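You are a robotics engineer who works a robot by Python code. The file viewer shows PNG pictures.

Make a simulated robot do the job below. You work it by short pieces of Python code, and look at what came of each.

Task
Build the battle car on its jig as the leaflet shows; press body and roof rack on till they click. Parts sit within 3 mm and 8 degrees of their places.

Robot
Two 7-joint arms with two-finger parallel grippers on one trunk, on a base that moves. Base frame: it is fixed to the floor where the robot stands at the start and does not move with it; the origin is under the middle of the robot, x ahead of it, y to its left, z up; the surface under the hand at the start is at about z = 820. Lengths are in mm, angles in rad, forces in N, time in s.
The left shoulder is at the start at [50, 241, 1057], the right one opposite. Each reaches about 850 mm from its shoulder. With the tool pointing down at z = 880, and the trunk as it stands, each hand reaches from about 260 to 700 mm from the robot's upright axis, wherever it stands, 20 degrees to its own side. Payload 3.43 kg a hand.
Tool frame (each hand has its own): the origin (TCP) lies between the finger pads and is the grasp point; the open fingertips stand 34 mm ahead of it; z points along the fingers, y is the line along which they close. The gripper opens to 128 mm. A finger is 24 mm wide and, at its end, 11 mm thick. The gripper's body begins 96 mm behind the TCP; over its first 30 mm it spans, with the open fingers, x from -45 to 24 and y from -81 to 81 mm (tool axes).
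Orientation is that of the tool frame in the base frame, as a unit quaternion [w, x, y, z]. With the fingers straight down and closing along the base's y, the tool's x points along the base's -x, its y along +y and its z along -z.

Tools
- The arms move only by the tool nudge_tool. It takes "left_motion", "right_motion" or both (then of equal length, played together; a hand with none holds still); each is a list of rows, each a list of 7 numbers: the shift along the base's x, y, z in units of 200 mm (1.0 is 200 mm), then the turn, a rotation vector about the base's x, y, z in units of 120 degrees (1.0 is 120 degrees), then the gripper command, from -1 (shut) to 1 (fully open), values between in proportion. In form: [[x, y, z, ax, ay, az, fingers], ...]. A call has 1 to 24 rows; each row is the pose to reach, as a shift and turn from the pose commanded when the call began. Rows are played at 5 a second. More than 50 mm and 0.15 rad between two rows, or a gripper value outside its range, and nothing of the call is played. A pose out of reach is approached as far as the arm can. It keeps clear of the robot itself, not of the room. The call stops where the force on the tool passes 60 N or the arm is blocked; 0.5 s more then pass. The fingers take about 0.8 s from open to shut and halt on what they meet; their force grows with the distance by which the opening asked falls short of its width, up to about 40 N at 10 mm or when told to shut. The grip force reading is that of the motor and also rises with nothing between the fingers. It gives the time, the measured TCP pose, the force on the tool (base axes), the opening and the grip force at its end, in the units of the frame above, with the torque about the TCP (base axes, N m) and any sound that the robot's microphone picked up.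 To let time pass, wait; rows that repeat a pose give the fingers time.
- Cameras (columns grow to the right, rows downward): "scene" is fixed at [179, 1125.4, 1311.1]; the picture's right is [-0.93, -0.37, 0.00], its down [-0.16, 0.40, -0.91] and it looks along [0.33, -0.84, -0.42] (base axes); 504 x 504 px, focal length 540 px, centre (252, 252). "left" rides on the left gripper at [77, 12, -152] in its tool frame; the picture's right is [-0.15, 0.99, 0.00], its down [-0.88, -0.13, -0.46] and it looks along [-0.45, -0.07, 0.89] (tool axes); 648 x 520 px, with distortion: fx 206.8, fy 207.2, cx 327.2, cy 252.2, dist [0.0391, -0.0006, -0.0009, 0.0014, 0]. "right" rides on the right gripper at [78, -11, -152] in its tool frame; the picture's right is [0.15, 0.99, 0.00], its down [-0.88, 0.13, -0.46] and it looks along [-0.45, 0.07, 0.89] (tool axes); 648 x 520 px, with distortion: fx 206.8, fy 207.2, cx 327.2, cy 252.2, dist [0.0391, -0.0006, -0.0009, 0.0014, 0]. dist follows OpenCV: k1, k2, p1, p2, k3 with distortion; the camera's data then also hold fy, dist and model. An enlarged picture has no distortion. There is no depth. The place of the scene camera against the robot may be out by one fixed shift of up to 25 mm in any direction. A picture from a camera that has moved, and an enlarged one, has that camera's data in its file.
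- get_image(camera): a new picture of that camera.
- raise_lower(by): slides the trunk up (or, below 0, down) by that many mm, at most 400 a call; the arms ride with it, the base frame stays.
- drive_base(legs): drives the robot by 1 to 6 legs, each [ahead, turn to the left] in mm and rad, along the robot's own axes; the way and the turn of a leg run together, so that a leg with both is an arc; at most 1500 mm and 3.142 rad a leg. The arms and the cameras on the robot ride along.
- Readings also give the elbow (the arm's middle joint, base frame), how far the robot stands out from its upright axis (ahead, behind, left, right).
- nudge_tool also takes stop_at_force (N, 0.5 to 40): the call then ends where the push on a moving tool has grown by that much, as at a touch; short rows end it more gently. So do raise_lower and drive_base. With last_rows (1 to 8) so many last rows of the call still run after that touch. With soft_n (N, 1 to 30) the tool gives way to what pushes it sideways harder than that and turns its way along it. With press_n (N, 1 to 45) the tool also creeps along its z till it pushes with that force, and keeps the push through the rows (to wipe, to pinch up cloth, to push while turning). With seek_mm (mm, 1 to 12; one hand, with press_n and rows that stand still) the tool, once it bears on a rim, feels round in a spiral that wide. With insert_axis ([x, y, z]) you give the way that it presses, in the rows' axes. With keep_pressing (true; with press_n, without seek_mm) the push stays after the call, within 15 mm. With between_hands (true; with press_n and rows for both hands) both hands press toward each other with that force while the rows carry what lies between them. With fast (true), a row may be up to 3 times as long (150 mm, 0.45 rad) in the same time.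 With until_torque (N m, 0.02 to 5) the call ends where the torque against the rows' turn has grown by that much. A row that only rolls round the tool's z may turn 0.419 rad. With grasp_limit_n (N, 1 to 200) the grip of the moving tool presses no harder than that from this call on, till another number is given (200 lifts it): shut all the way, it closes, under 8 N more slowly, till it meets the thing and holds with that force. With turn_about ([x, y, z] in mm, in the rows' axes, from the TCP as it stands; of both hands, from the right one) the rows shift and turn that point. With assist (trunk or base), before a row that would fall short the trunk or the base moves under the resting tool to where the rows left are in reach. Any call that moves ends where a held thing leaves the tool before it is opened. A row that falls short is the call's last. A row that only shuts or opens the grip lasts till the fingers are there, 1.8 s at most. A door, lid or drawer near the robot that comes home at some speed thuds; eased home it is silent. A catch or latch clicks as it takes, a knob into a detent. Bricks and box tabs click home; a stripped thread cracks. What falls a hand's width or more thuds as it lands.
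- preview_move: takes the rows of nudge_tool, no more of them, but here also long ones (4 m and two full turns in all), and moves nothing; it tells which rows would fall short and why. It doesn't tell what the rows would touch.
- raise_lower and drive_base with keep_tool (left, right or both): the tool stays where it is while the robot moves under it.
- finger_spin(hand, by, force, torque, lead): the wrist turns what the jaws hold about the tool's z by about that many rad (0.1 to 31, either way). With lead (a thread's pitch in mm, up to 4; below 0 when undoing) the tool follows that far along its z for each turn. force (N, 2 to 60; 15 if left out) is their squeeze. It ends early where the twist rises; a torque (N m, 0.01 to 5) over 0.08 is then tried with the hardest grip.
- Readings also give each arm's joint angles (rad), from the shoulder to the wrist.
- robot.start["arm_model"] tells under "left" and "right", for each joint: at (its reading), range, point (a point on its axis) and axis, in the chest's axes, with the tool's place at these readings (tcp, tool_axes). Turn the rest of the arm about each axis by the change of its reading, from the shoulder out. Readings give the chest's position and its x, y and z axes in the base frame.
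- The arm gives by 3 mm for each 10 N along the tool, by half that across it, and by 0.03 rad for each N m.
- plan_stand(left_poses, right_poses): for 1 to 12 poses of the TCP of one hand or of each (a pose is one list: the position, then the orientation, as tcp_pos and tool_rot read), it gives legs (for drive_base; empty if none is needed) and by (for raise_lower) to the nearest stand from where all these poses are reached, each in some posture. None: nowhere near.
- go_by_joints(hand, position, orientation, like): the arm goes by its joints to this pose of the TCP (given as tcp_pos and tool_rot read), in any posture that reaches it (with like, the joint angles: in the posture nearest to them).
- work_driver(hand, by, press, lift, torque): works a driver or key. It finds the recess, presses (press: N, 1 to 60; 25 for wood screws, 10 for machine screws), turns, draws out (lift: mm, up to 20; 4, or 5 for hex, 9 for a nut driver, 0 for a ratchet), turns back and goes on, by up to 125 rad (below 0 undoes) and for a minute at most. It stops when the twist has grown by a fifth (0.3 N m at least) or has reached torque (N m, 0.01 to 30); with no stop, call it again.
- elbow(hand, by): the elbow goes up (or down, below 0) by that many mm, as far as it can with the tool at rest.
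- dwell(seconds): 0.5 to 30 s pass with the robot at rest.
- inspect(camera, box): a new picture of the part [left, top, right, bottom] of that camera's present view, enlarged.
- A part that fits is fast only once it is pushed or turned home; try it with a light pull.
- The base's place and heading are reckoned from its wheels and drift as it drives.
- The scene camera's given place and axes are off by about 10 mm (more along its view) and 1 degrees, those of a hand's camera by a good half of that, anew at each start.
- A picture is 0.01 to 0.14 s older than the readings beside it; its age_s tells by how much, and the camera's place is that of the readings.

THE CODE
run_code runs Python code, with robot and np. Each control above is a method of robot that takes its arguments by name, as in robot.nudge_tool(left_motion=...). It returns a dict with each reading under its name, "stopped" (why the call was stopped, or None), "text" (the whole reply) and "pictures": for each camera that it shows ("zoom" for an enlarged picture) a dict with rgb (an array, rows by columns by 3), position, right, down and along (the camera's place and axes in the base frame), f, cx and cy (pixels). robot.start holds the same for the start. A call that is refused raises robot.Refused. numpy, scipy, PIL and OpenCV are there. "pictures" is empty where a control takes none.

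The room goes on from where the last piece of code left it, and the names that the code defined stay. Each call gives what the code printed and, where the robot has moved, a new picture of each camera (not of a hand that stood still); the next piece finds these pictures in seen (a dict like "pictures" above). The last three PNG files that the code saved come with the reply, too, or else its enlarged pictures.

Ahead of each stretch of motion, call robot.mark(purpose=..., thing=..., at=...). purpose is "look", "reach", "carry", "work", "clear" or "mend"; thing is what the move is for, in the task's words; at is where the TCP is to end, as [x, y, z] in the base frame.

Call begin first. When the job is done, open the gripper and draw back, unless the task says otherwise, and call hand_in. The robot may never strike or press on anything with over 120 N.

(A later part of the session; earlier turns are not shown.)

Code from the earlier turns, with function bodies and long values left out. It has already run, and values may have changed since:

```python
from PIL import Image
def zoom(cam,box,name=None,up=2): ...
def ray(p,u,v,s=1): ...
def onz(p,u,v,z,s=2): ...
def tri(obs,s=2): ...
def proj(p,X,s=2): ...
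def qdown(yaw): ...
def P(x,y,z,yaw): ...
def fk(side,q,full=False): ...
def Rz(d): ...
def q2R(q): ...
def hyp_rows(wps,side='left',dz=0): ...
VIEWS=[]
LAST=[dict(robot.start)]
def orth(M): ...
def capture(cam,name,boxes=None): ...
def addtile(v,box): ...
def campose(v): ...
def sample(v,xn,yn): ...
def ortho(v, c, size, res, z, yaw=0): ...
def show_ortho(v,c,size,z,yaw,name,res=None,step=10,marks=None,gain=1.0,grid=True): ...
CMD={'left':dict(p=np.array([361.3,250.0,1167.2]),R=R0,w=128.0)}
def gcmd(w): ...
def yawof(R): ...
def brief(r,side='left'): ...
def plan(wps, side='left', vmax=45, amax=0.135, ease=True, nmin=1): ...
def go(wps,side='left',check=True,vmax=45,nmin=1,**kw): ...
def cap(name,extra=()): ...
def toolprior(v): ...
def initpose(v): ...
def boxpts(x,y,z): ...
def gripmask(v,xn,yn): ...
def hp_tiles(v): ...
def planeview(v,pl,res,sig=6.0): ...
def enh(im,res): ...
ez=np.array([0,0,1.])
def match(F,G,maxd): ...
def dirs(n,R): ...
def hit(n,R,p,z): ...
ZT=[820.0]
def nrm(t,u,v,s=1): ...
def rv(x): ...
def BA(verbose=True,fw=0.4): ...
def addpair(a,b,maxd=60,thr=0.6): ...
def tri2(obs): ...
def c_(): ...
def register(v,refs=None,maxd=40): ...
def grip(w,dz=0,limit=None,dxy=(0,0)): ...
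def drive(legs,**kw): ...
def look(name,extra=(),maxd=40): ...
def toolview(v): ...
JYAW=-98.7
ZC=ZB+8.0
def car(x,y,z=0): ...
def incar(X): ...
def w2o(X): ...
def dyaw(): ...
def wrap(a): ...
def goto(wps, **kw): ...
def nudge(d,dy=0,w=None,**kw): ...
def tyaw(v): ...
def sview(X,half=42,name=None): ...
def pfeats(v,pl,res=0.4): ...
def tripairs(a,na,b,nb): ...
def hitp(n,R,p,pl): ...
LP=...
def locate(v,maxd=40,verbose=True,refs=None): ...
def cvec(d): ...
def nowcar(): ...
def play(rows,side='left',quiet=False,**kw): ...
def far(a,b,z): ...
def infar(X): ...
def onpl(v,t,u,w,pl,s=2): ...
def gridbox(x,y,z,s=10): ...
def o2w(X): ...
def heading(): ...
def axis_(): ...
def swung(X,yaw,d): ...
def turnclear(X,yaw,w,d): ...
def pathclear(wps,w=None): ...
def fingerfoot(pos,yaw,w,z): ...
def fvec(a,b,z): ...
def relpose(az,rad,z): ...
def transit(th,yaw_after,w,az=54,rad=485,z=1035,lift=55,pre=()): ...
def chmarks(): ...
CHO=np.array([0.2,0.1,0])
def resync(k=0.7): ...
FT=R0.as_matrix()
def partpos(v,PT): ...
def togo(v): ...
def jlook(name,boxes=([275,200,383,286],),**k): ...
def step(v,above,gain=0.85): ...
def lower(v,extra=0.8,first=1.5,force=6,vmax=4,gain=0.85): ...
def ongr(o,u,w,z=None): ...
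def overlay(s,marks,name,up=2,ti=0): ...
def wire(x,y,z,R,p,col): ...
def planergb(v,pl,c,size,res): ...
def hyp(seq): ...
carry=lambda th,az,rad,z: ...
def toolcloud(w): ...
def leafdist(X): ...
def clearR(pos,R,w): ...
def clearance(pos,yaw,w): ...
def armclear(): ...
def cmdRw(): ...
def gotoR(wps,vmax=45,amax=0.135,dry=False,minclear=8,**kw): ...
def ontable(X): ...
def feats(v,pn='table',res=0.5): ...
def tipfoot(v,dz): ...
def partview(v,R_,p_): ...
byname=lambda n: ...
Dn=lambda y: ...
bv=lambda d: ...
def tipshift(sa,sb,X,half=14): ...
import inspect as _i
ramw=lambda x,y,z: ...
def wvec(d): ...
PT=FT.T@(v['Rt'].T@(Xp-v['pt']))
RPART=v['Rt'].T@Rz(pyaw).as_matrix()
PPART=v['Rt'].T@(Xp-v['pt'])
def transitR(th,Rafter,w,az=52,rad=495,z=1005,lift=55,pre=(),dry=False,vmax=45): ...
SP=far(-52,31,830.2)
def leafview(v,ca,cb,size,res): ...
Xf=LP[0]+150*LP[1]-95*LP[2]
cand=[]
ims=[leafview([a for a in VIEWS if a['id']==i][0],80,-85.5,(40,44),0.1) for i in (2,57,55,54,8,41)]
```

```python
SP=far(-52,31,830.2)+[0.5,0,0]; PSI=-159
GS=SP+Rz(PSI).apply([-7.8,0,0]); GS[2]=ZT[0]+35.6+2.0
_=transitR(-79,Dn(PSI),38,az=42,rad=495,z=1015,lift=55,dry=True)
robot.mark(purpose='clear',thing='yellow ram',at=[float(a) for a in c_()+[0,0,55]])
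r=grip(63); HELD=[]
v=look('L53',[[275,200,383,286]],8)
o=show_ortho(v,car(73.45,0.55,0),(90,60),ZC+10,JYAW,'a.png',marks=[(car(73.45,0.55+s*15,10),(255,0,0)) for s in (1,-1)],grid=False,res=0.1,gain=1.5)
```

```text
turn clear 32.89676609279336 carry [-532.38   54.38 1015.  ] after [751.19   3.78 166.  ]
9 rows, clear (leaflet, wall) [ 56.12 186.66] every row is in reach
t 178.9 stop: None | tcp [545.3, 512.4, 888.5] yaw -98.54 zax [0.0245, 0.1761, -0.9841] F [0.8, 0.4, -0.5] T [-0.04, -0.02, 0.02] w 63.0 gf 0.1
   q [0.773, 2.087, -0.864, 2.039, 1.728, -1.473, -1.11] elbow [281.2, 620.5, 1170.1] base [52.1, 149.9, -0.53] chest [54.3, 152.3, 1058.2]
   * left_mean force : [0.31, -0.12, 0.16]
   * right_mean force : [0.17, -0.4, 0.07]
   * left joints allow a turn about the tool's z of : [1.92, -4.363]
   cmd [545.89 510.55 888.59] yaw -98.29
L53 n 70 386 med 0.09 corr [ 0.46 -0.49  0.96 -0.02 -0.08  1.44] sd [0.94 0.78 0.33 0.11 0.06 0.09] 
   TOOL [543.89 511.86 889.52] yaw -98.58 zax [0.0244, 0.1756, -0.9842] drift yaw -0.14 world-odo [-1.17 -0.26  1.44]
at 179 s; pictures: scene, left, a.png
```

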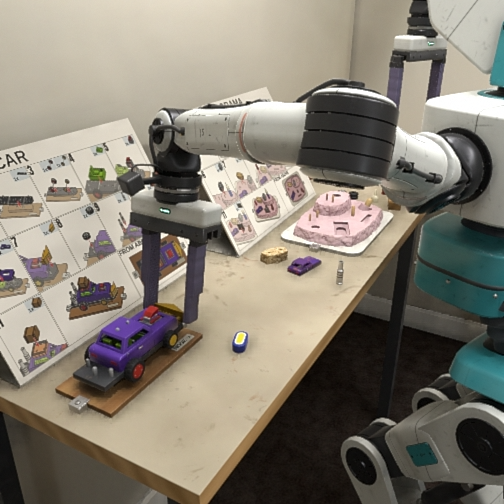

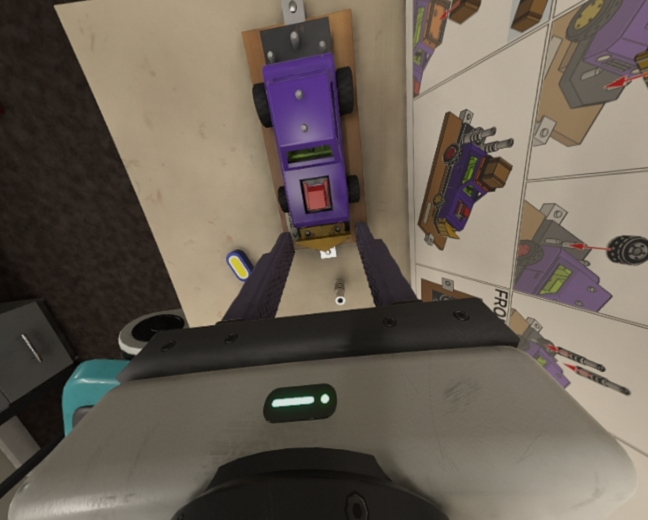

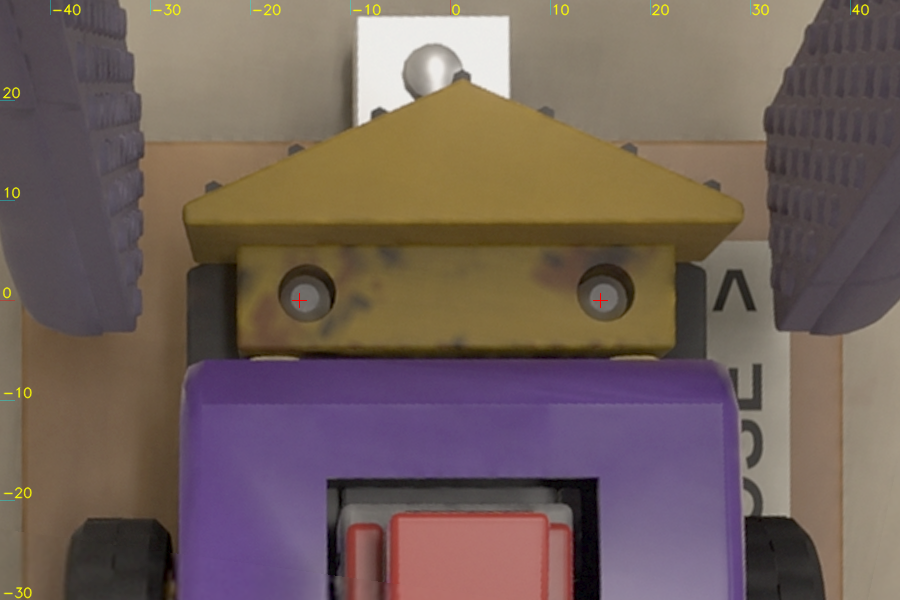

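```python
addtile(v,[245,5,353,91]); addtile(v,[250,70,358,156]); addtile(v,[290,240,398,326]); v53=v
def px_(v,X):
    t=v['tiles'][0] if False else None
    R,p=campose(v); C=(np.array(X,float)-p)@R; n=C[:2]/C[2]; r2=n@n; k=1+0.0391*r2-0.0006*r2*r2
    return np.array([206.8*n[0]*k+327.2,207.2*n[1]*k+252.2]),C[2]
def tileat(v,X,hw=54,hh=43):
    (u,w),d=px_(v,X)
    if d<10 or not(0<u<648 and 0<w<520): print('not in view',u,w); return None
    u=np.clip(u,hw,648-hw); w=np.clip(w,hh,520-hh); return addtile(v,[u-hw,w-hh,u+hw,w+hh])
def transitR(th,Rafter,w,az=52,rad=495,z=1005,lift=55,pre=(),dry=False,vmax=45,mid=None):
    d=th-heading(); p=o2w(c_()); X=relpose(az,rad,z); ww=max(w,LAST[0]['left_gripper_width']); Rb=Rz(-d)*Rafter
    wps=([(p+[0,0,lift],cmdRw(),CMD['left']['w'])] if lift else [])+list(pre)+[(X,Rb,w)]
    c2=min(min(clearR(swung(X,0,t)[0],Rz(t)*Rb,ww)) for t in np.linspace(0,d,40)); print('turn clear',c2,'carry',infar(X),incar(X),'after',infar(swung(X,0,d)[0]),incar(swung(X,0,d)[0]))
    if dry: return gotoR(wps,dry=True,vmax=vmax)
    assert c2>15
    r=gotoR(wps,vmax=vmax); assert not r['stopped']
    if mid: mid()
    return drive([[0,np.radians(d)]])
ST1=np.array([338,262,846.]); ST2=np.array([536,445,846.])
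def mid():
    v=look('L54',[],12); tileat(v,ST1); tileat(v,ST2)
    robot.mark(purpose='reach',thing='spare wheel',at=[float(a) for a in w2o(GS)])
r=transitR(-79,Dn(PSI),38,az=42,rad=495,z=1015,lift=55,mid=mid)
v=look('L55',[],40); resync(); tileat(v,SP)
o=show_ortho(v,SP,(90,90),830.2,PSI,'a.png',marks=[(SP,(255,0,0))]+fingerfoot(GS,PSI,36,830.2),grid=False,res=0.1,gain=1.3)
```

```text
turn clear 29.087829438809383 carry [-532.43   54.6  1015.  ] [345.61  32.76 166.  ] after [-126.32   28.15 1015.  ] [751.58   4.18 166.  ]
9 rows, clear (leaflet, wall) [ 51.86 186.45] every row is in reach
t 181.2 stop: None | tcp [541.5, 251.3, 1014.4] yaw -110.78 zax [-0.0016, -0.0011, -1.0] F [0.0, -0.2, 1.1] T [-0.04, -0.01, 0.01] w 38.4 gf 0.1
   q [-0.18, 2.267, 0.435, 1.916, 2.278, -1.503, -0.862] elbow [383.6, 504.6, 1255.0] base [52.1, 149.9, -0.53] chest [54.4, 152.3, 1058.0]
   * left joints allow a turn about the tool's z of : [2.269, -4.014]
   cmd [ 539.04  252.58 1015.  ] yaw -110.31
L54 n 573 331 med 0.17 corr [ 7.64  0.76  2.47 -1.7   0.45 -0.41] sd [0.41 0.68 0.17 0.13 0.08 0.11] 
   TOOL [ 537.18  252.36 1014.01] yaw -110.73 zax [-0.0028, 0.0067, -1.0] drift yaw -0.00 world-odo [-3.51  0.19 -0.41]
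t 183.9 stop: None | tcp [447.6, -149.7, 1014.1] yaw -159.72 zax [-0.0016, -0.0023, -1.0] F [0.4, 0.1, 0.5] T [-0.01, 0.06, 0.01] w 38.4 gf 0.1
   q [-0.178, 2.265, 0.433, 1.92, 2.278, -1.501, -0.862] elbow [539.5, 136.7, 1257.9] base [54.3, 151.4, -1.385] chest [54.5, 152.4, 1058.0]
   cmd by odometry [ 447.96 -147.8  1015.  ] -159.34514967958268 heading -79.34514967958266
L55 n 275 0 med 0.21 corr [  0.22  -0.99 -18.51  -4.7   -2.93  -0.37] sd [0.31 0.59 0.15 0.13 0.13 0.06] 
   TOOL [ 439.66 -151.8  1013.8 ] yaw -160.79 zax [-0.0019, -0.0013, -1.0] drift yaw -1.06 world-odo [-8.22 -2.73 -0.37]
at 184 s; pictures: scene, right, left, a.png
```

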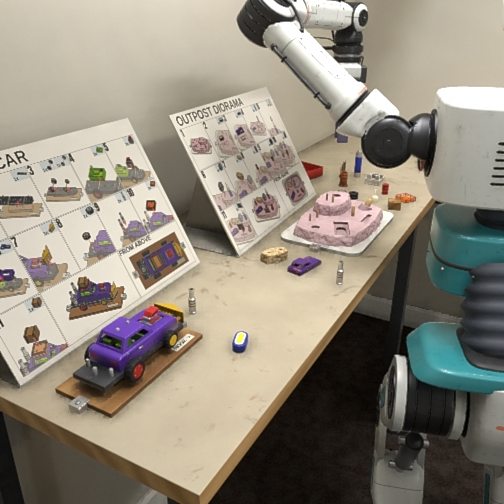

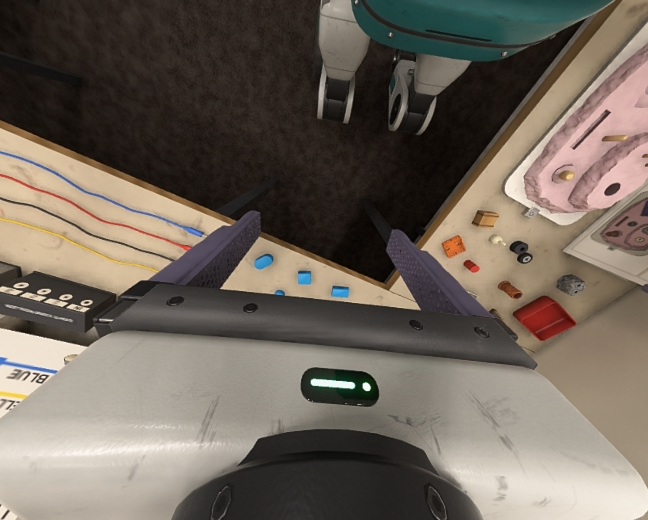

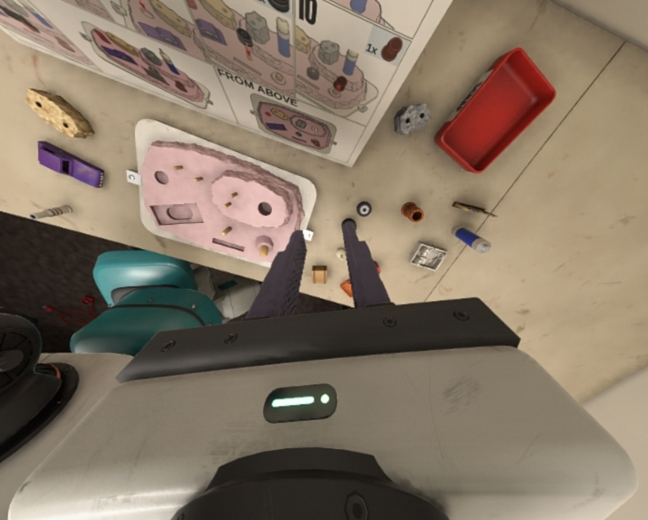

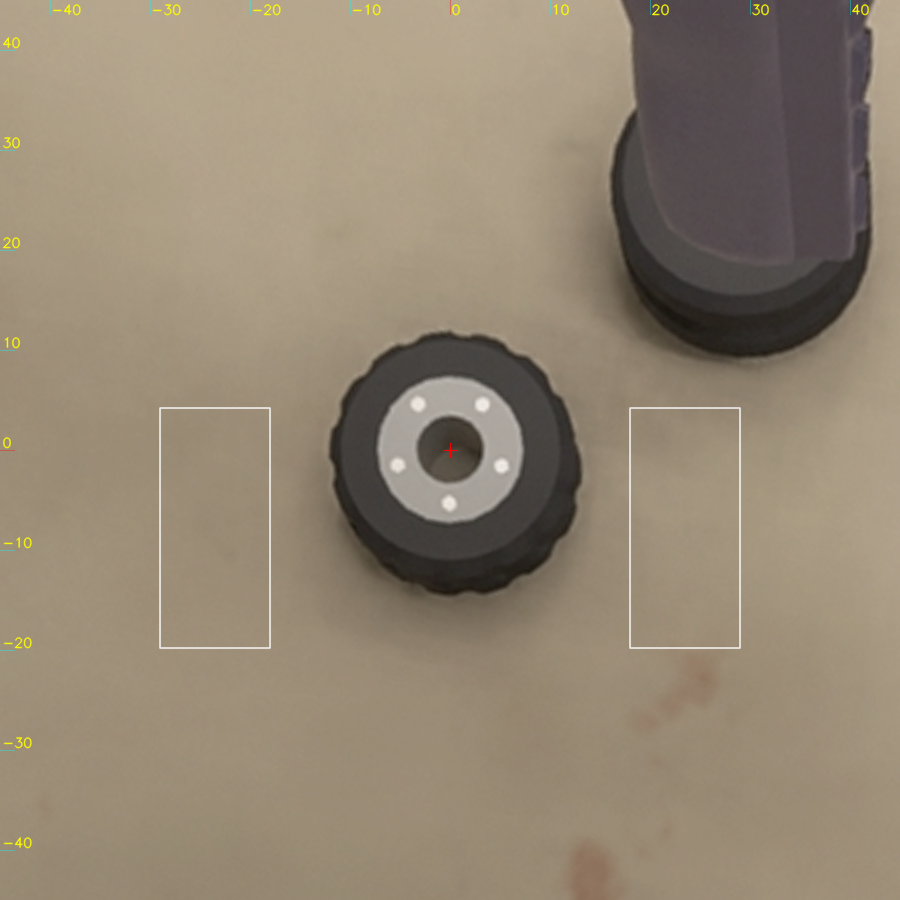

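```python
tileat(v,ST1)
r=gotoR([(GS+70*ez,Dn(PSI),36),(GS+24*ez,Dn(PSI),36)])
v=look('L56',[[275,200,383,286]],8)
o=show_ortho(v,SP,(80,70),830.2,PSI,'a.png',marks=[(SP,(255,0,0))]+fingerfoot(v['pt'],tyaw(v),v['w'],830.2),grid=False,res=0.1,gain=1.3)
print(Rz(-PSI).apply(GS-v['pt']))
```

```text
5 rows, clear (leaflet, wall) [ 43.02 157.46] every row is in reach
t 185.3 stop: None | tcp [455.4, -213.8, 879.9] yaw -158.32 zax [-0.0023, 0.0016, -1.0] F [0.2, 0.7, -0.2] T [-0.01, -0.01, 0.02] w 35.2 gf 0.0
   q [-0.599, 2.34, 0.429, 1.854, 2.126, -1.145, -0.827] elbow [538.2, 51.1, 1233.2] base [54.3, 151.4, -1.387] chest [54.4, 152.3, 1058.0]
   * left joints allow a turn about the tool's z of : [2.269, -4.014]
   cmd [ 455.93 -212.83  880.92] yaw -157.94
L56 n 67 0 med 0.22 corr [ 0.62 -0.03 -0.77 -0.17  0.71  0.16] sd [0.84 1.2  0.66 0.17 0.12 0.18] 
   TOOL [ 445.27 -215.84  880.21] yaw -159.49 zax [-0.0018, 0.0039, -1.0] drift yaw -1.10 world-odo [-9.58 -2.14  0.16]
[ -1.24   0.32 -23.29]
at 185 s; pictures: scene, left, a.png
```

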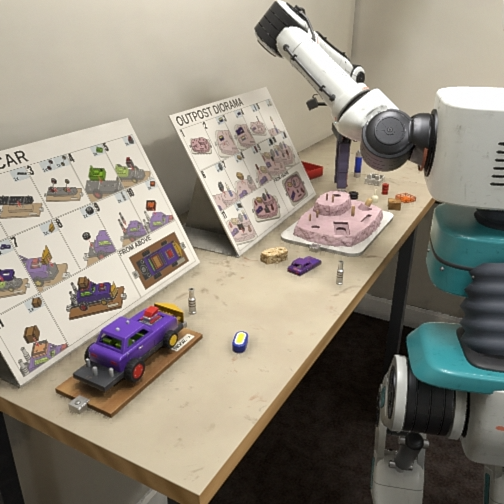

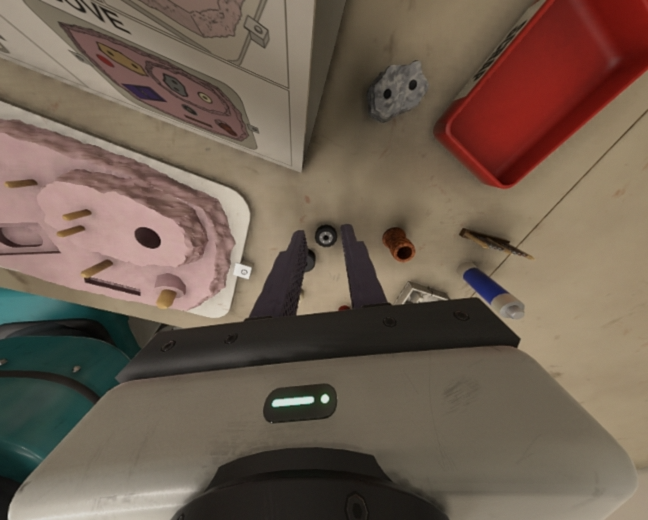

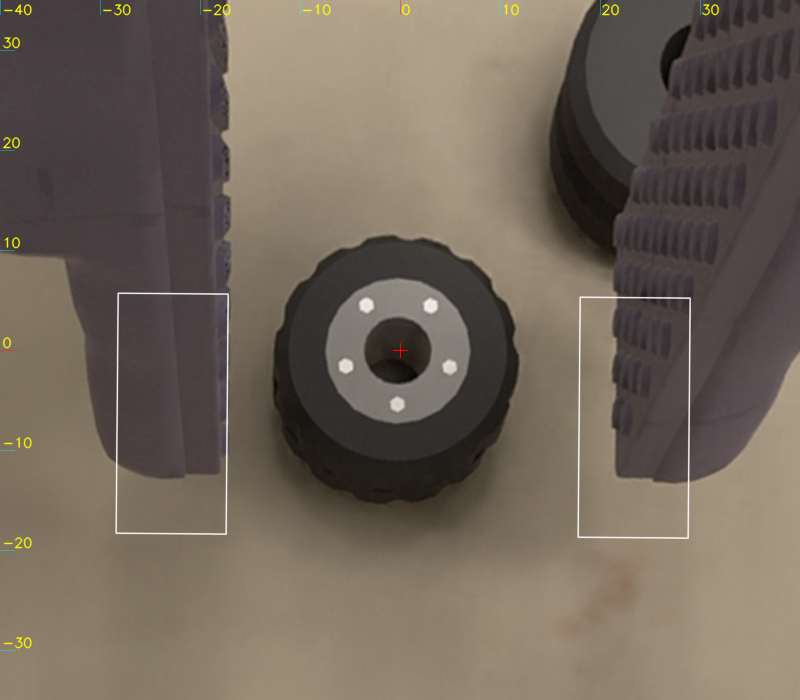

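```python
SP=o['W'](398,350.5); GS=SP+Rz(PSI).apply([-7.8,0,0]); GS[2]=ZT[0]+35.6+2.0
d=GS-v['pt']; g=0.7
r=go([(c_()+wvec([d[0]*g,d[1]*g,-8]),0,35),(c_()+wvec([d[0]*g,d[1]*g,d[2]]),0,35)],vmax=10,stop_at_force=6)
v=look('L57',[[275,200,383,286]],8)
o=show_ortho(v,SP,(80,60),830.2,PSI,'a.png',marks=[(SP,(255,0,0))]+fingerfoot(v['pt'],tyaw(v),v['w'],830.2),grid=False,res=0.1,gain=1.5)
print(Rz(-PSI).apply(GS-v['pt']))
```

```text
t 186.8 stop: None | tcp [455.6, -213.9, 857.4] yaw -158.32 zax [-0.0023, 0.0016, -1.0] F [-0.2, 0.4, -0.3] T [-0.01, 0.01, 0.04] w 35.2 gf 0.1
   q [-0.639, 2.349, 0.403, 1.866, 2.103, -1.08, -0.819] elbow [539.3, 41.8, 1227.1] base [54.3, 151.3, -1.387] chest [54.5, 152.5, 1058.0]
   * left joints allow a turn about the tool's z of : [2.269, -4.014]
   cmd [ 456.92 -212.78  857.63] yaw -157.94
L57 n 38 0 med 0.19 corr [-0.16  0.08  0.34  0.91 -0.72  0.45] sd [1.19 1.25 1.16 0.18 0.14 0.22] 
   TOOL [ 446.46 -216.13  858.14] yaw -159.50 zax [-0.0016, 0.0022, -1.0] drift yaw -1.09 world-odo [-8.67 -2.87  0.45]
[-0.33 -0.23 -1.22]
at 187 s; pictures: scene, left, a.png
```

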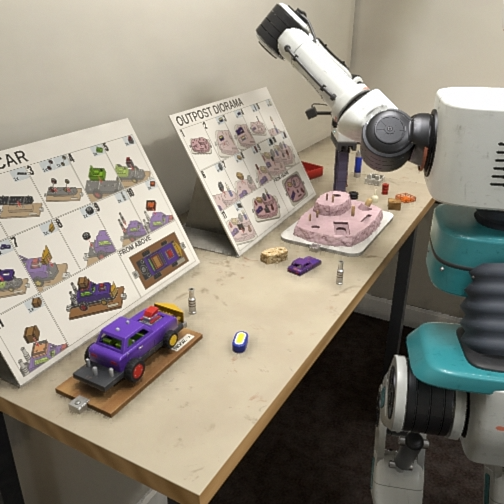

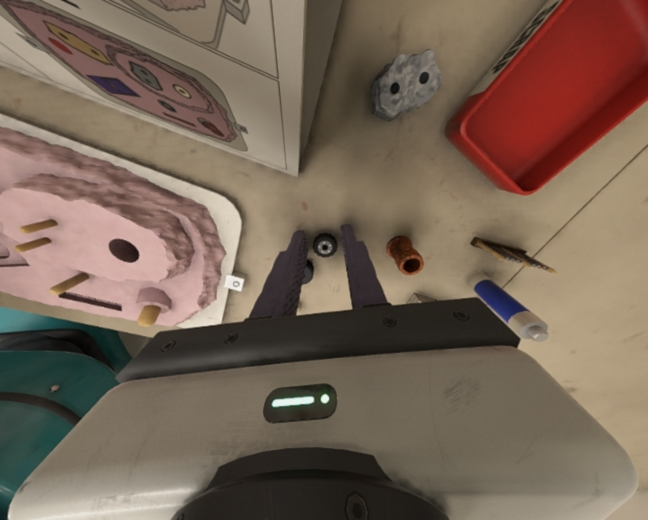

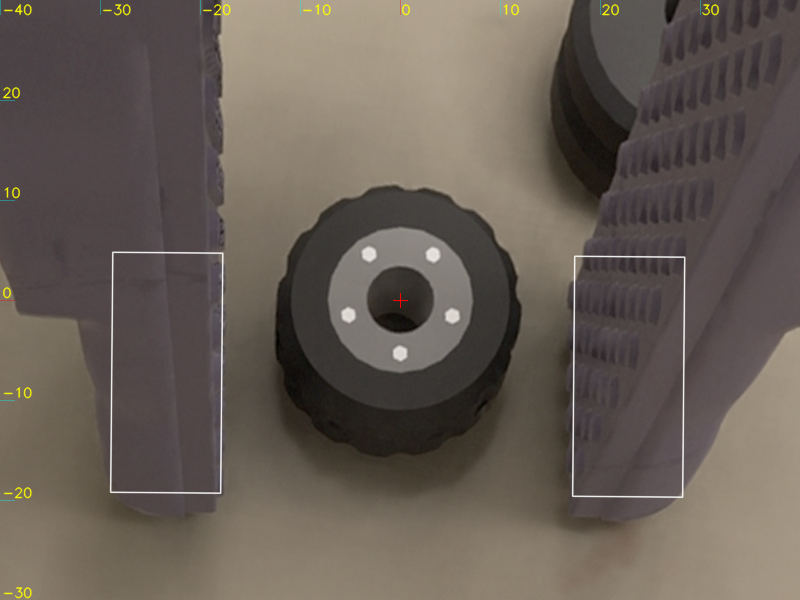

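```python
r=grip(0)
v=look('L58',[[275,200,383,286]],8)
o=show_ortho(v,SP,(60,50),830.2,PSI,'a.png',marks=[(SP,(255,0,0))]+fingerfoot(v['pt'],tyaw(v),v['w'],830.2),grid=False,res=0.07,gain=1.5)
```

```text
t 188.5 stop: None | tcp [455.6, -214.0, 857.4] yaw -158.32 zax [-0.0023, 0.0016, -1.0] F [-0.1, 0.0, 0.7] T [0.02, 0.01, 0.01] w 24.0 gf 12.1
   q [-0.639, 2.349, 0.403, 1.866, 2.103, -1.08, -0.819] elbow [539.3, 41.8, 1227.1] base [54.3, 151.3, -1.387] chest [54.4, 152.4, 1058.0]
   * left_mean force : [-0.07, -0.12, -0.12]
   * right_mean force : [-0.16, -0.04, -0.1]
   * left joints allow a turn about the tool's z of : [2.269, -4.014]
   cmd [ 456.92 -212.78  857.63] yaw -157.94
L58 n 40 0 med 0.25 corr [-0.21 -0.06  0.52 -0.28  0.44  0.26] sd [1.1  1.27 1.08 0.16 0.17 0.26] 
   TOOL [ 446.22 -215.74  857.95] yaw -159.47 zax [-0.0014, 0.002, -1.0] drift yaw -1.06 world-odo [-8.95 -2.43  0.26]
at 188 s; pictures: scene, left, a.png
```

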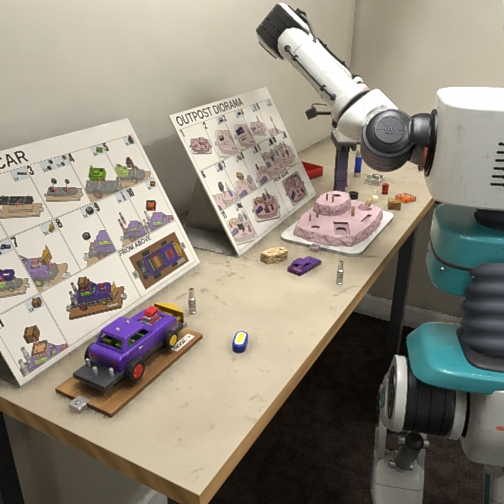

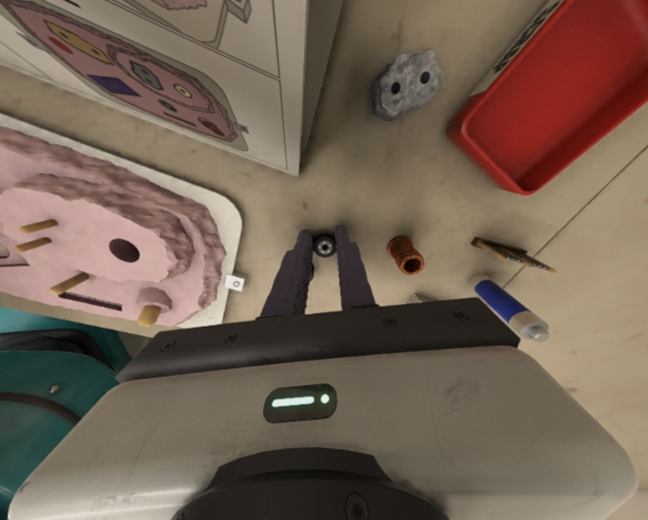

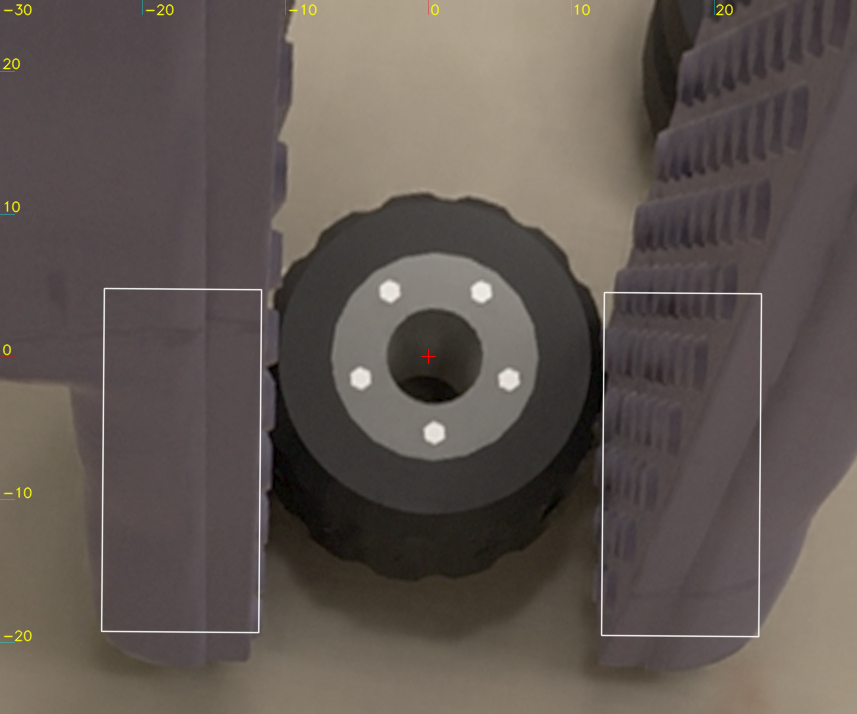

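```python
def setpart(v,Xp,pyaw):
    global PT,RPART,PPART
    PPART=v['Rt'].T@(Xp-v['pt']); PT=FT.T@PPART; RPART=v['Rt'].T@Rz(pyaw).as_matrix(); print('PT',PT,'part yaw in hand %.2f'%wrap(pyaw-tyaw(v)))
Xp=o['W'](434.5,356); Xp[2]=ZT[0]; setpart(v,Xp,tyaw(v))
TY=JYAW; RT=Dn(TY); TG=np.array([-74.35,0,0])+CHO; XT=car(*TG)-RT.apply(PPART)
ims=[show_ortho(byname(n),car(-70,0,0),(70,45),ZC+11,JYAW,None,marks=chmarks(),grid=False,res=0.1,gain=1.5)['im'] for n in ('L50','L53')]
Image.fromarray(np.vstack(ims)).save('a.png')
print(XT,clearR(XT,RT,36))
for h in (-18,-22,-26,-30): print(h,hyp([(h,XT+100*ez,RT),(h,XT+30*ez,RT),(h,XT,RT)]))
pre=[(far(-75,25,985),Dn(-157),0)]
_=transitR(-22,RT,0,az=56,rad=492,z=1005,lift=45,pre=pre,dry=True)
```

```text
PT [  7.4   -0.09 -38.64] part yaw in hand 0.00
[569.64 679.51 887.64] (np.float64(68.48928231967324), np.float64(224.77055968398196))
-18 every row is in reach
-22 every row is in reach
-26 every row is in reach
-30 every row is in reach
turn clear 42.17329272900472 carry [-231.85   64.76 1005.  ] [646.25  41.33 156.  ] after [-698.24  -49.7  1005.  ] [179.27 -70.68 156.  ]
8 rows, clear (leaflet, wall) [ 40.61 131.82] every row is in reach
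at 188 s; pictures: scene, a.png
```

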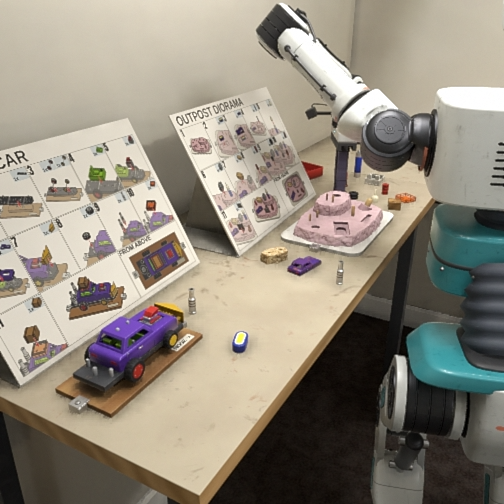

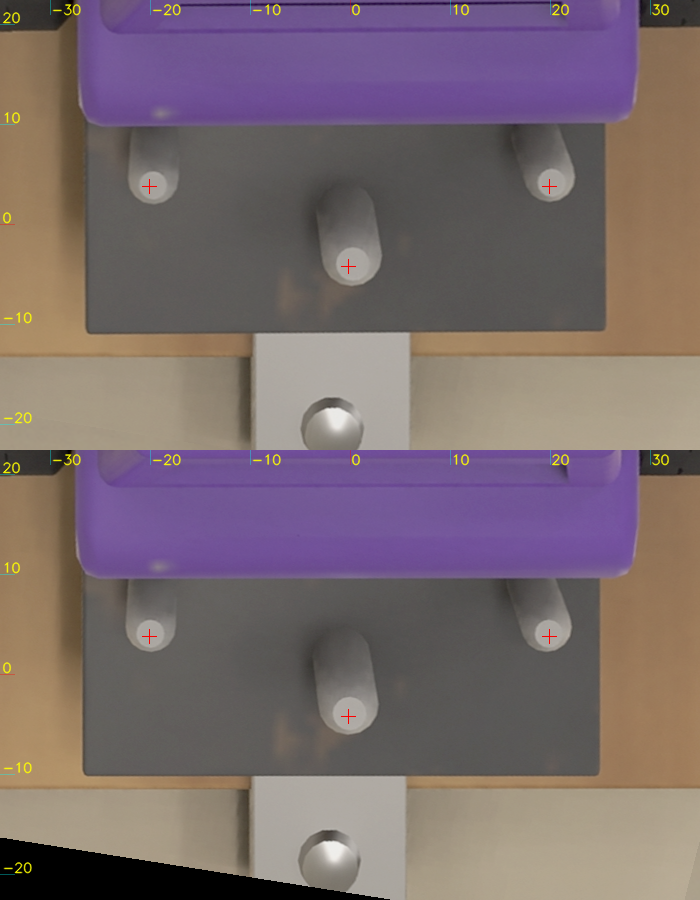

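```python
TG=np.array([-74.15,0,0]); XT=car(*TG)-RT.apply(PPART)
robot.mark(purpose='carry',thing='spare wheel',at=[float(a) for a in w2o(XT)])
HELD=[boxpts((-22,8),(-14,14),(25,42))]
r=transitR(-24,RT,0,az=58,rad=497,z=1005,lift=45,pre=pre)
v=look('L59',[[275,200,383,286]],40); resync(); tileat(v,ST2); tileat(v,ST1)
print(incar(v['pt']))
o=show_ortho(partview(v,RPART,PPART),[0,0],(60,50),10.9,0,'a.png',marks=[(np.array([0,0,10.9]),(255,0,0))],grid=False,res=0.1)
```

```text
turn clear 37.85210432195321 carry [-247.32   73.9  1005.  ] [630.82  50.55 156.  ] after [-701.65  -46.04 1005.  ] [175.87 -67.01 156.  ]
8 rows, clear (leaflet, wall) [ 41.17 123.75] every row is in reach
t 191.2 stop: None | tcp [517.2, -27.1, 1004.4] yaw -154.59 zax [-0.0054, -0.0033, -1.0] F [-0.7, -0.3, 0.8] T [0.0, -0.02, 0.01] w 24.0 gf 12.5
   q [0.674, 1.99, -0.225, 2.121, 2.119, -1.785, -0.89] elbow [567.5, 260.9, 1166.3] base [54.3, 151.3, -1.387] chest [54.4, 152.4, 1058.3]
   * left joints allow a turn about the tool's z of : [2.094, -4.189]
   cmd [ 517.24  -28.68 1005.  ] yaw -154.07
t 194.1 stop: None | tcp [469.8, 423.9, 1004.9] yaw -100.14 zax [0.0013, -0.0015, -1.0] F [0.2, 1.0, -0.4] T [-0.01, -0.01, 0.0] w 24.0 gf 11.8
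   q [0.674, 1.99, -0.225, 2.122, 2.115, -1.785, -0.885] elbow [266.3, 635.0, 1163.7] base [53.4, 146.8, -0.442] chest [54.5, 152.4, 1058.3]
   cmd by odometry [ 471.76  422.4  1005.  ] -99.79408300670532 heading -25.09408300670531
L59 n 564 783 med 0.13 corr [ 0.17 -0.33 15.71 -3.46  2.97 -0.4 ] sd [0.38 0.71 0.21 0.15 0.09 0.08] 
   TOOL [ 468.67  423.88 1004.75] yaw -100.20 zax [0.0023, -0.002, -1.0] drift yaw -0.16 world-odo [-0.68  0.17 -0.4 ]
[186.41 -60.96 155.75]
at 194 s; pictures: scene, right, left, a.png
```

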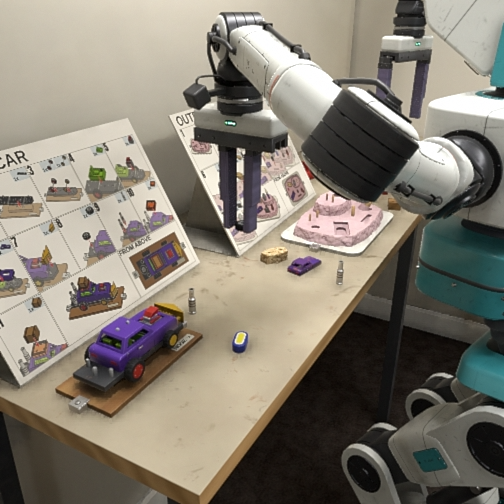

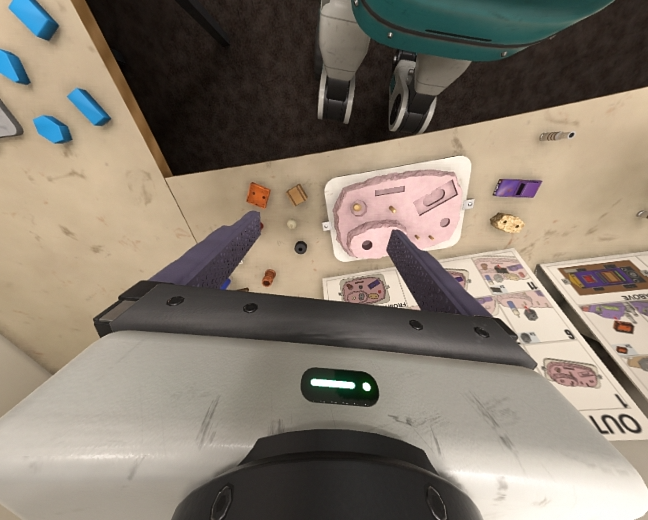

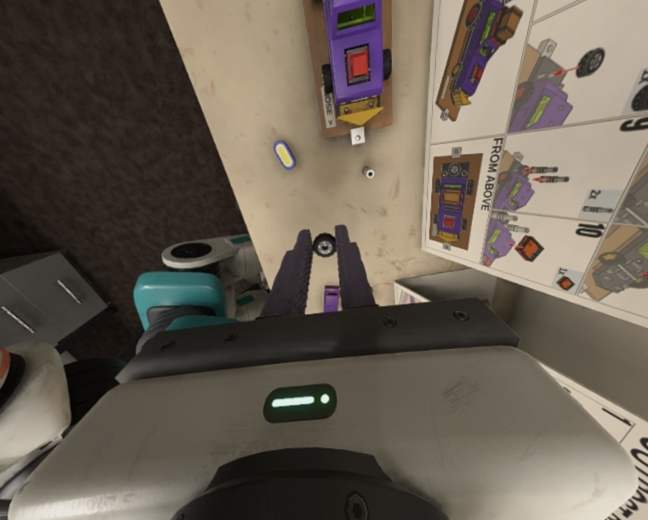

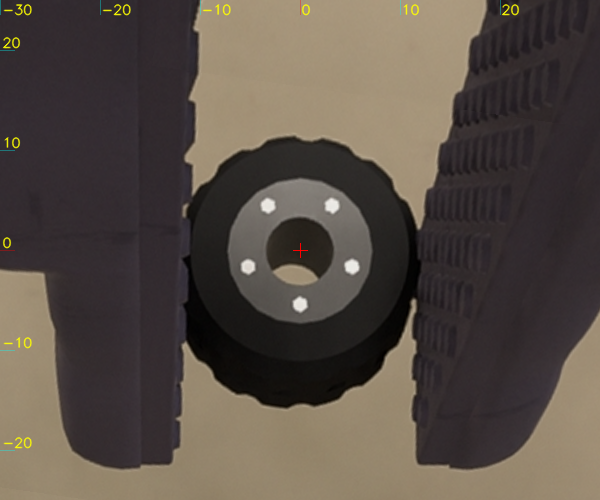

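```python
r=gotoR([(XT+Rz(JYAW).apply([8,0,85]),RT,0),(XT+Rz(JYAW).apply([-2,0,58]),RT,0),(XT+Rz(JYAW).apply([-1,0,26]),RT,0)])
v=jlook('L60',[[275,200,383,286]])
o=show_ortho(v,car(-70,0,0),(80,60),ZC+11,JYAW,'a.png',marks=chmarks(),grid=False,res=0.1,gain=1.5)
```

```text
9 rows, clear (leaflet, wall) [ 86.62 224.88] every row is in reach
t 196.4 stop: None | tcp [570.4, 680.4, 913.0] yaw -98.92 zax [0.003, 0.0026, -1.0] F [-0.5, -0.7, 0.6] T [-0.04, 0.02, -0.01] w 24.0 gf 12.2
   q [0.803, 1.937, -0.871, 1.344, 1.82, -1.592, -1.785] elbow [271.2, 644.3, 1134.4] base [53.4, 146.8, -0.442] chest [54.8, 151.5, 1059.4]
   * left joints allow a turn about the tool's z of : [1.222, -5.236]
   cmd [569.68 680.62 913.64] yaw -98.54
L60 n 0 147 med 0.07 corr [ 0.31 -0.28 -1.56 -0.34 -1.69  0.07] sd [1.18 1.18 1.81 0.16 0.26 0.23] 
   TOOL [570.15 678.81 912.72] yaw -99.09 zax [0.0028, 0.0034, -1.0] drift yaw -0.24 world-odo [-0.33 -1.8   0.07]
PART [-73.67   0.74  25.06] to go [ -0.48  -0.74 -25.06] dyaw 0.39
at 196 s; pictures: scene, left, a.png
```

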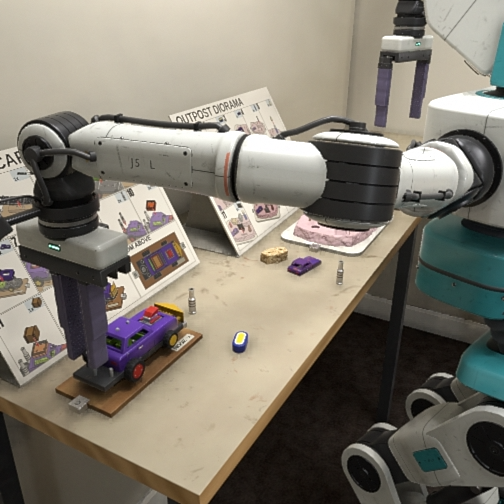

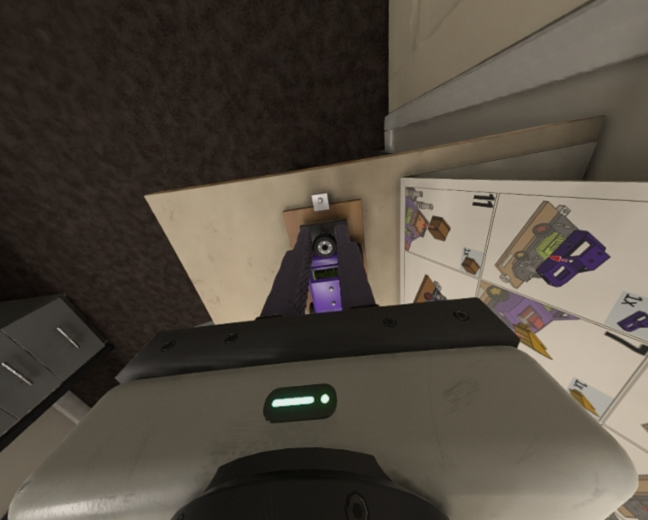

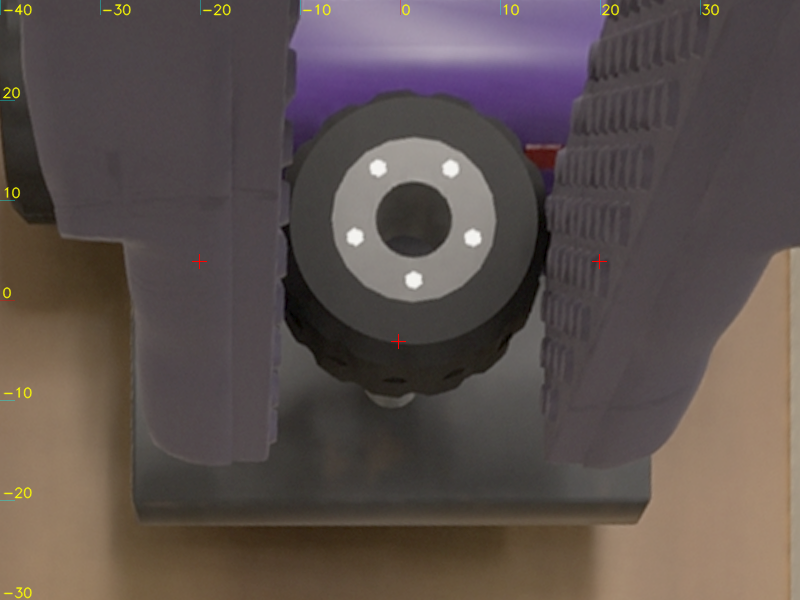

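```python
o53=show_ortho(byname('L53'),car(-70,0,0),(70,45),ZC+11,JYAW,None,grid=False,res=0.1)
o50=show_ortho(byname('L50'),car(-70,0,0),(70,45),ZC+11,JYAW,None,grid=False,res=0.1)
print(incar(ongr(o53,82.5,325.5,ZC)),incar(ongr(o53,599.5,325,ZC)),incar(ongr(o50,86,333,ZC)),incar(ongr(o50,606,330.5,ZC)))
circ=lambda x,y,z,r:np.array([car(x+r*np.cos(t),y+r*np.sin(t),z) for t in np.linspace(0,2*np.pi,50)])
addtile(v,[270,160,378,246]); addtile(v,[275,240,383,326])
def tailmarks(): return [(circ(-73.95,0,0,3.0),(255,0,0)),(np.array([car(-60,27,0),car(-86.6,27,0),car(-86.6,-27,0),car(-60,-27,0)]),(0,255,0))]+[(circ(-66.1,s*20,0,2.5),(255,0,0)) for s in (1,-1)]+[(car(x,0,43.3),(255,0,0)) for x in (-6.9,-26.8)]
o=show_ortho(v,car(-80,0,0),(70,50),ZC,JYAW,'a.png',marks=tailmarks(),grid=False,res=0.06,gain=1.6)
o_=show_ortho(byname('L53'),car(-80,0,0),(70,50),ZC,JYAW,'c.png',marks=tailmarks(),grid=False,res=0.06,gain=1.6)
s=sview(car(-74,0,15),24,'b.png')
```

```text
[-86.54  27.31   0.  ] [-86.48 -27.24   0.  ] [-86.68  26.89   0.  ] [-86.42 -27.67   0.  ]
at 196 s; pictures: a.png, c.png, b.png
```

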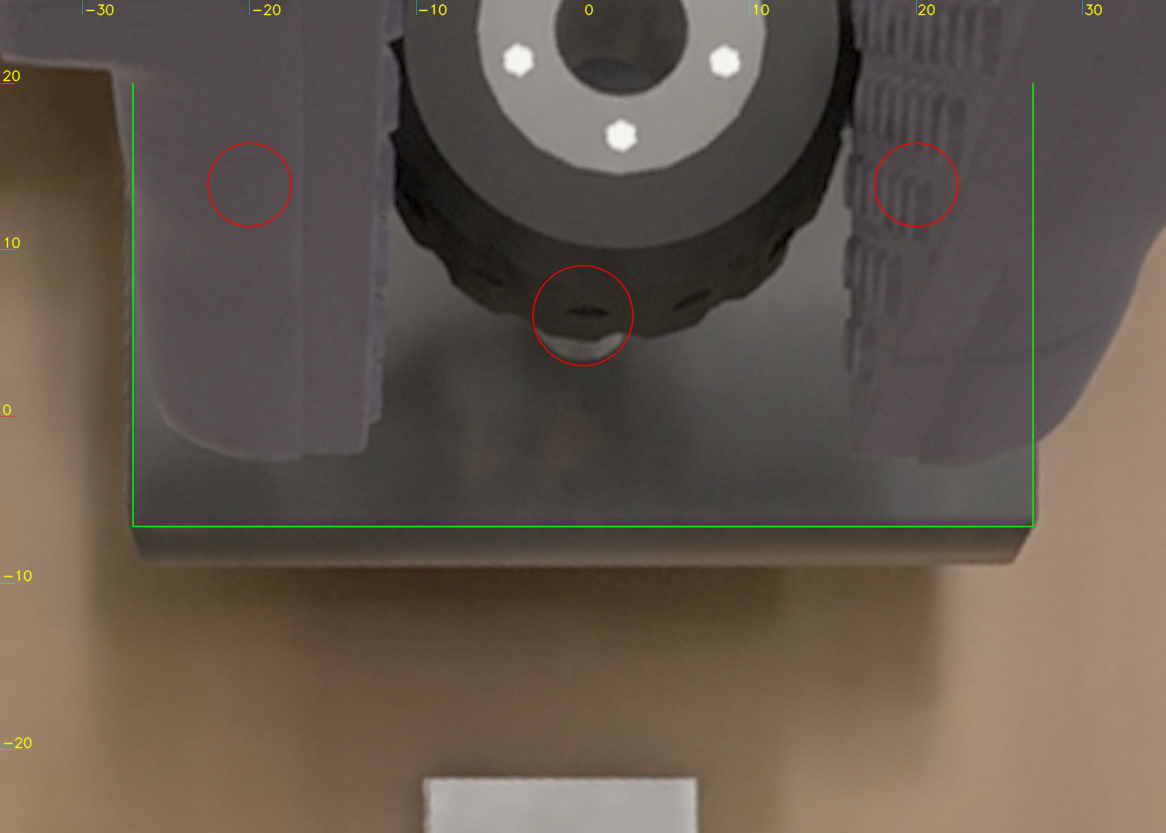

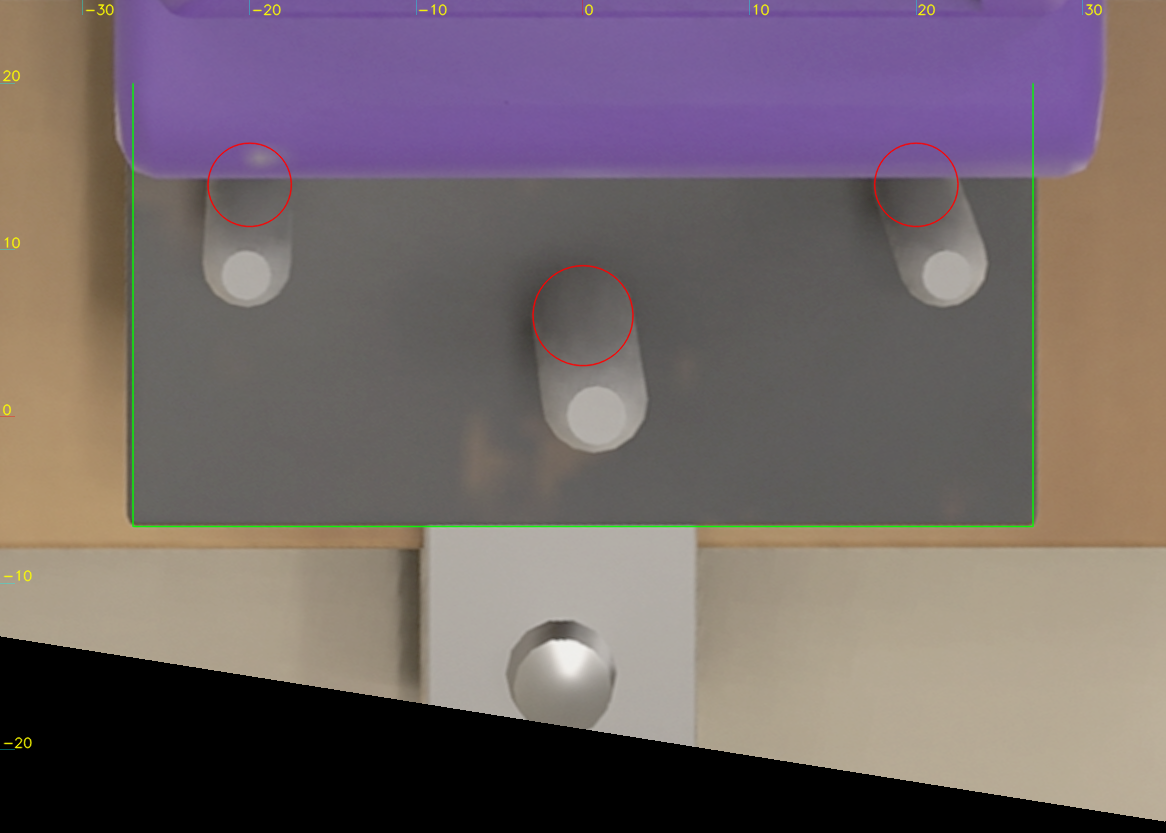

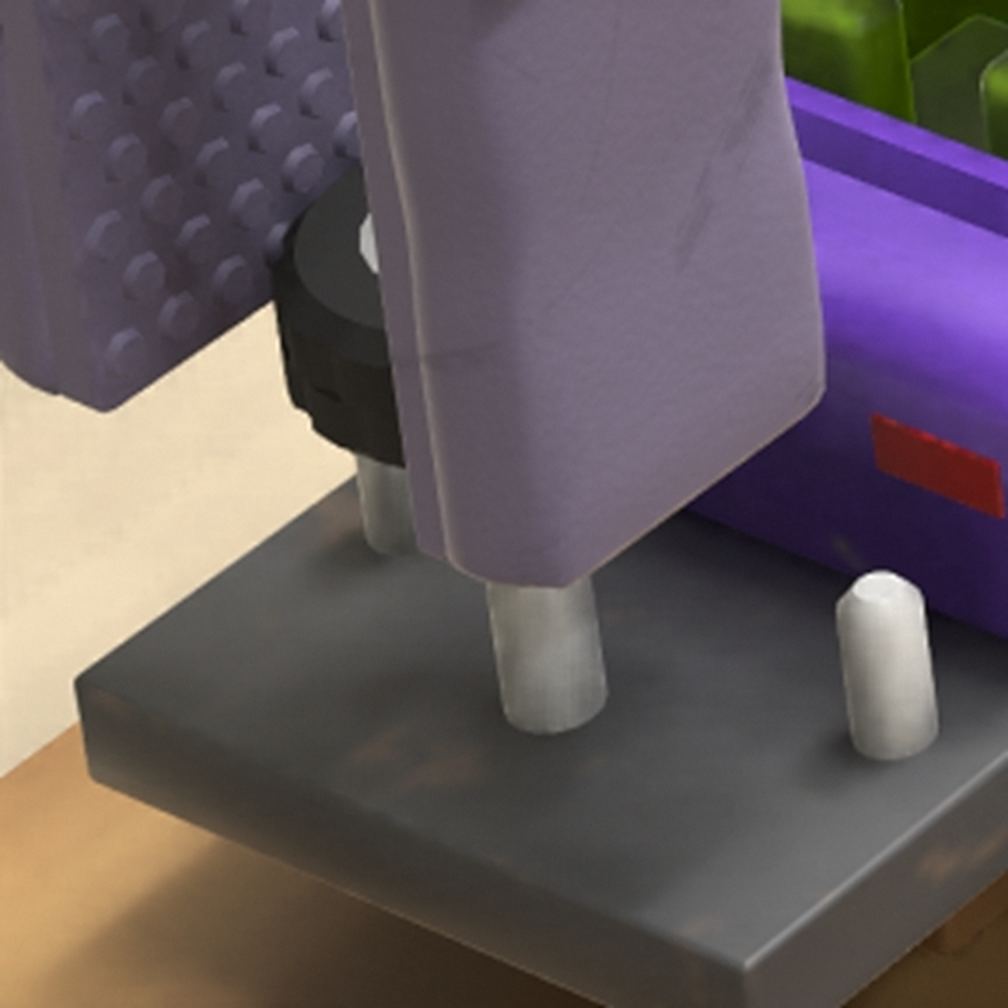

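```python
TG=np.array([-74.05,0,0])
r=step(v,13.5,0.6)
v=jlook('L61',[[275,200,383,286]])
o=show_ortho(v,car(-76,0,0),(70,50),ZC,JYAW,'a.png',marks=tailmarks(),grid=False,res=0.08,gain=1.6)
```

```text
PART [-73.67   0.74  25.06] to go [ -0.38  -0.74 -25.06] dyaw 0.39
t 197.3 stop: None | tcp [569.4, 681.7, 901.5] yaw -98.35 zax [0.003, 0.0026, -1.0] F [-0.3, -0.7, 0.4] T [0.0, 0.02, 0.02] w 24.0 gf 12.4
   q [0.812, 1.941, -0.913, 1.354, 1.829, -1.557, -1.78] elbow [272.5, 642.4, 1135.1] base [53.4, 146.8, -0.442] chest [54.8, 151.6, 1059.4]
   * left joints allow a turn about the tool's z of : [1.222, -5.236]
   cmd [569.27 680.91 902.08] yaw -98.16
L61 n 0 122 med 0.08 corr [-0.17 -0.2   0.58 -0.19 -0.41  0.51] sd [1.2  1.2  1.93 0.16 0.27 0.25] 
   TOOL [568.76 680.09 902.42] yaw -98.52 zax [0.0046, 0.0022, -1.0] drift yaw -0.21 world-odo [-0.51 -2.2   0.51]
PART [-74.7   -0.67  14.76] to go [  0.65   0.67 -14.76] dyaw -0.18
at 197 s; pictures: scene, left, a.png
```

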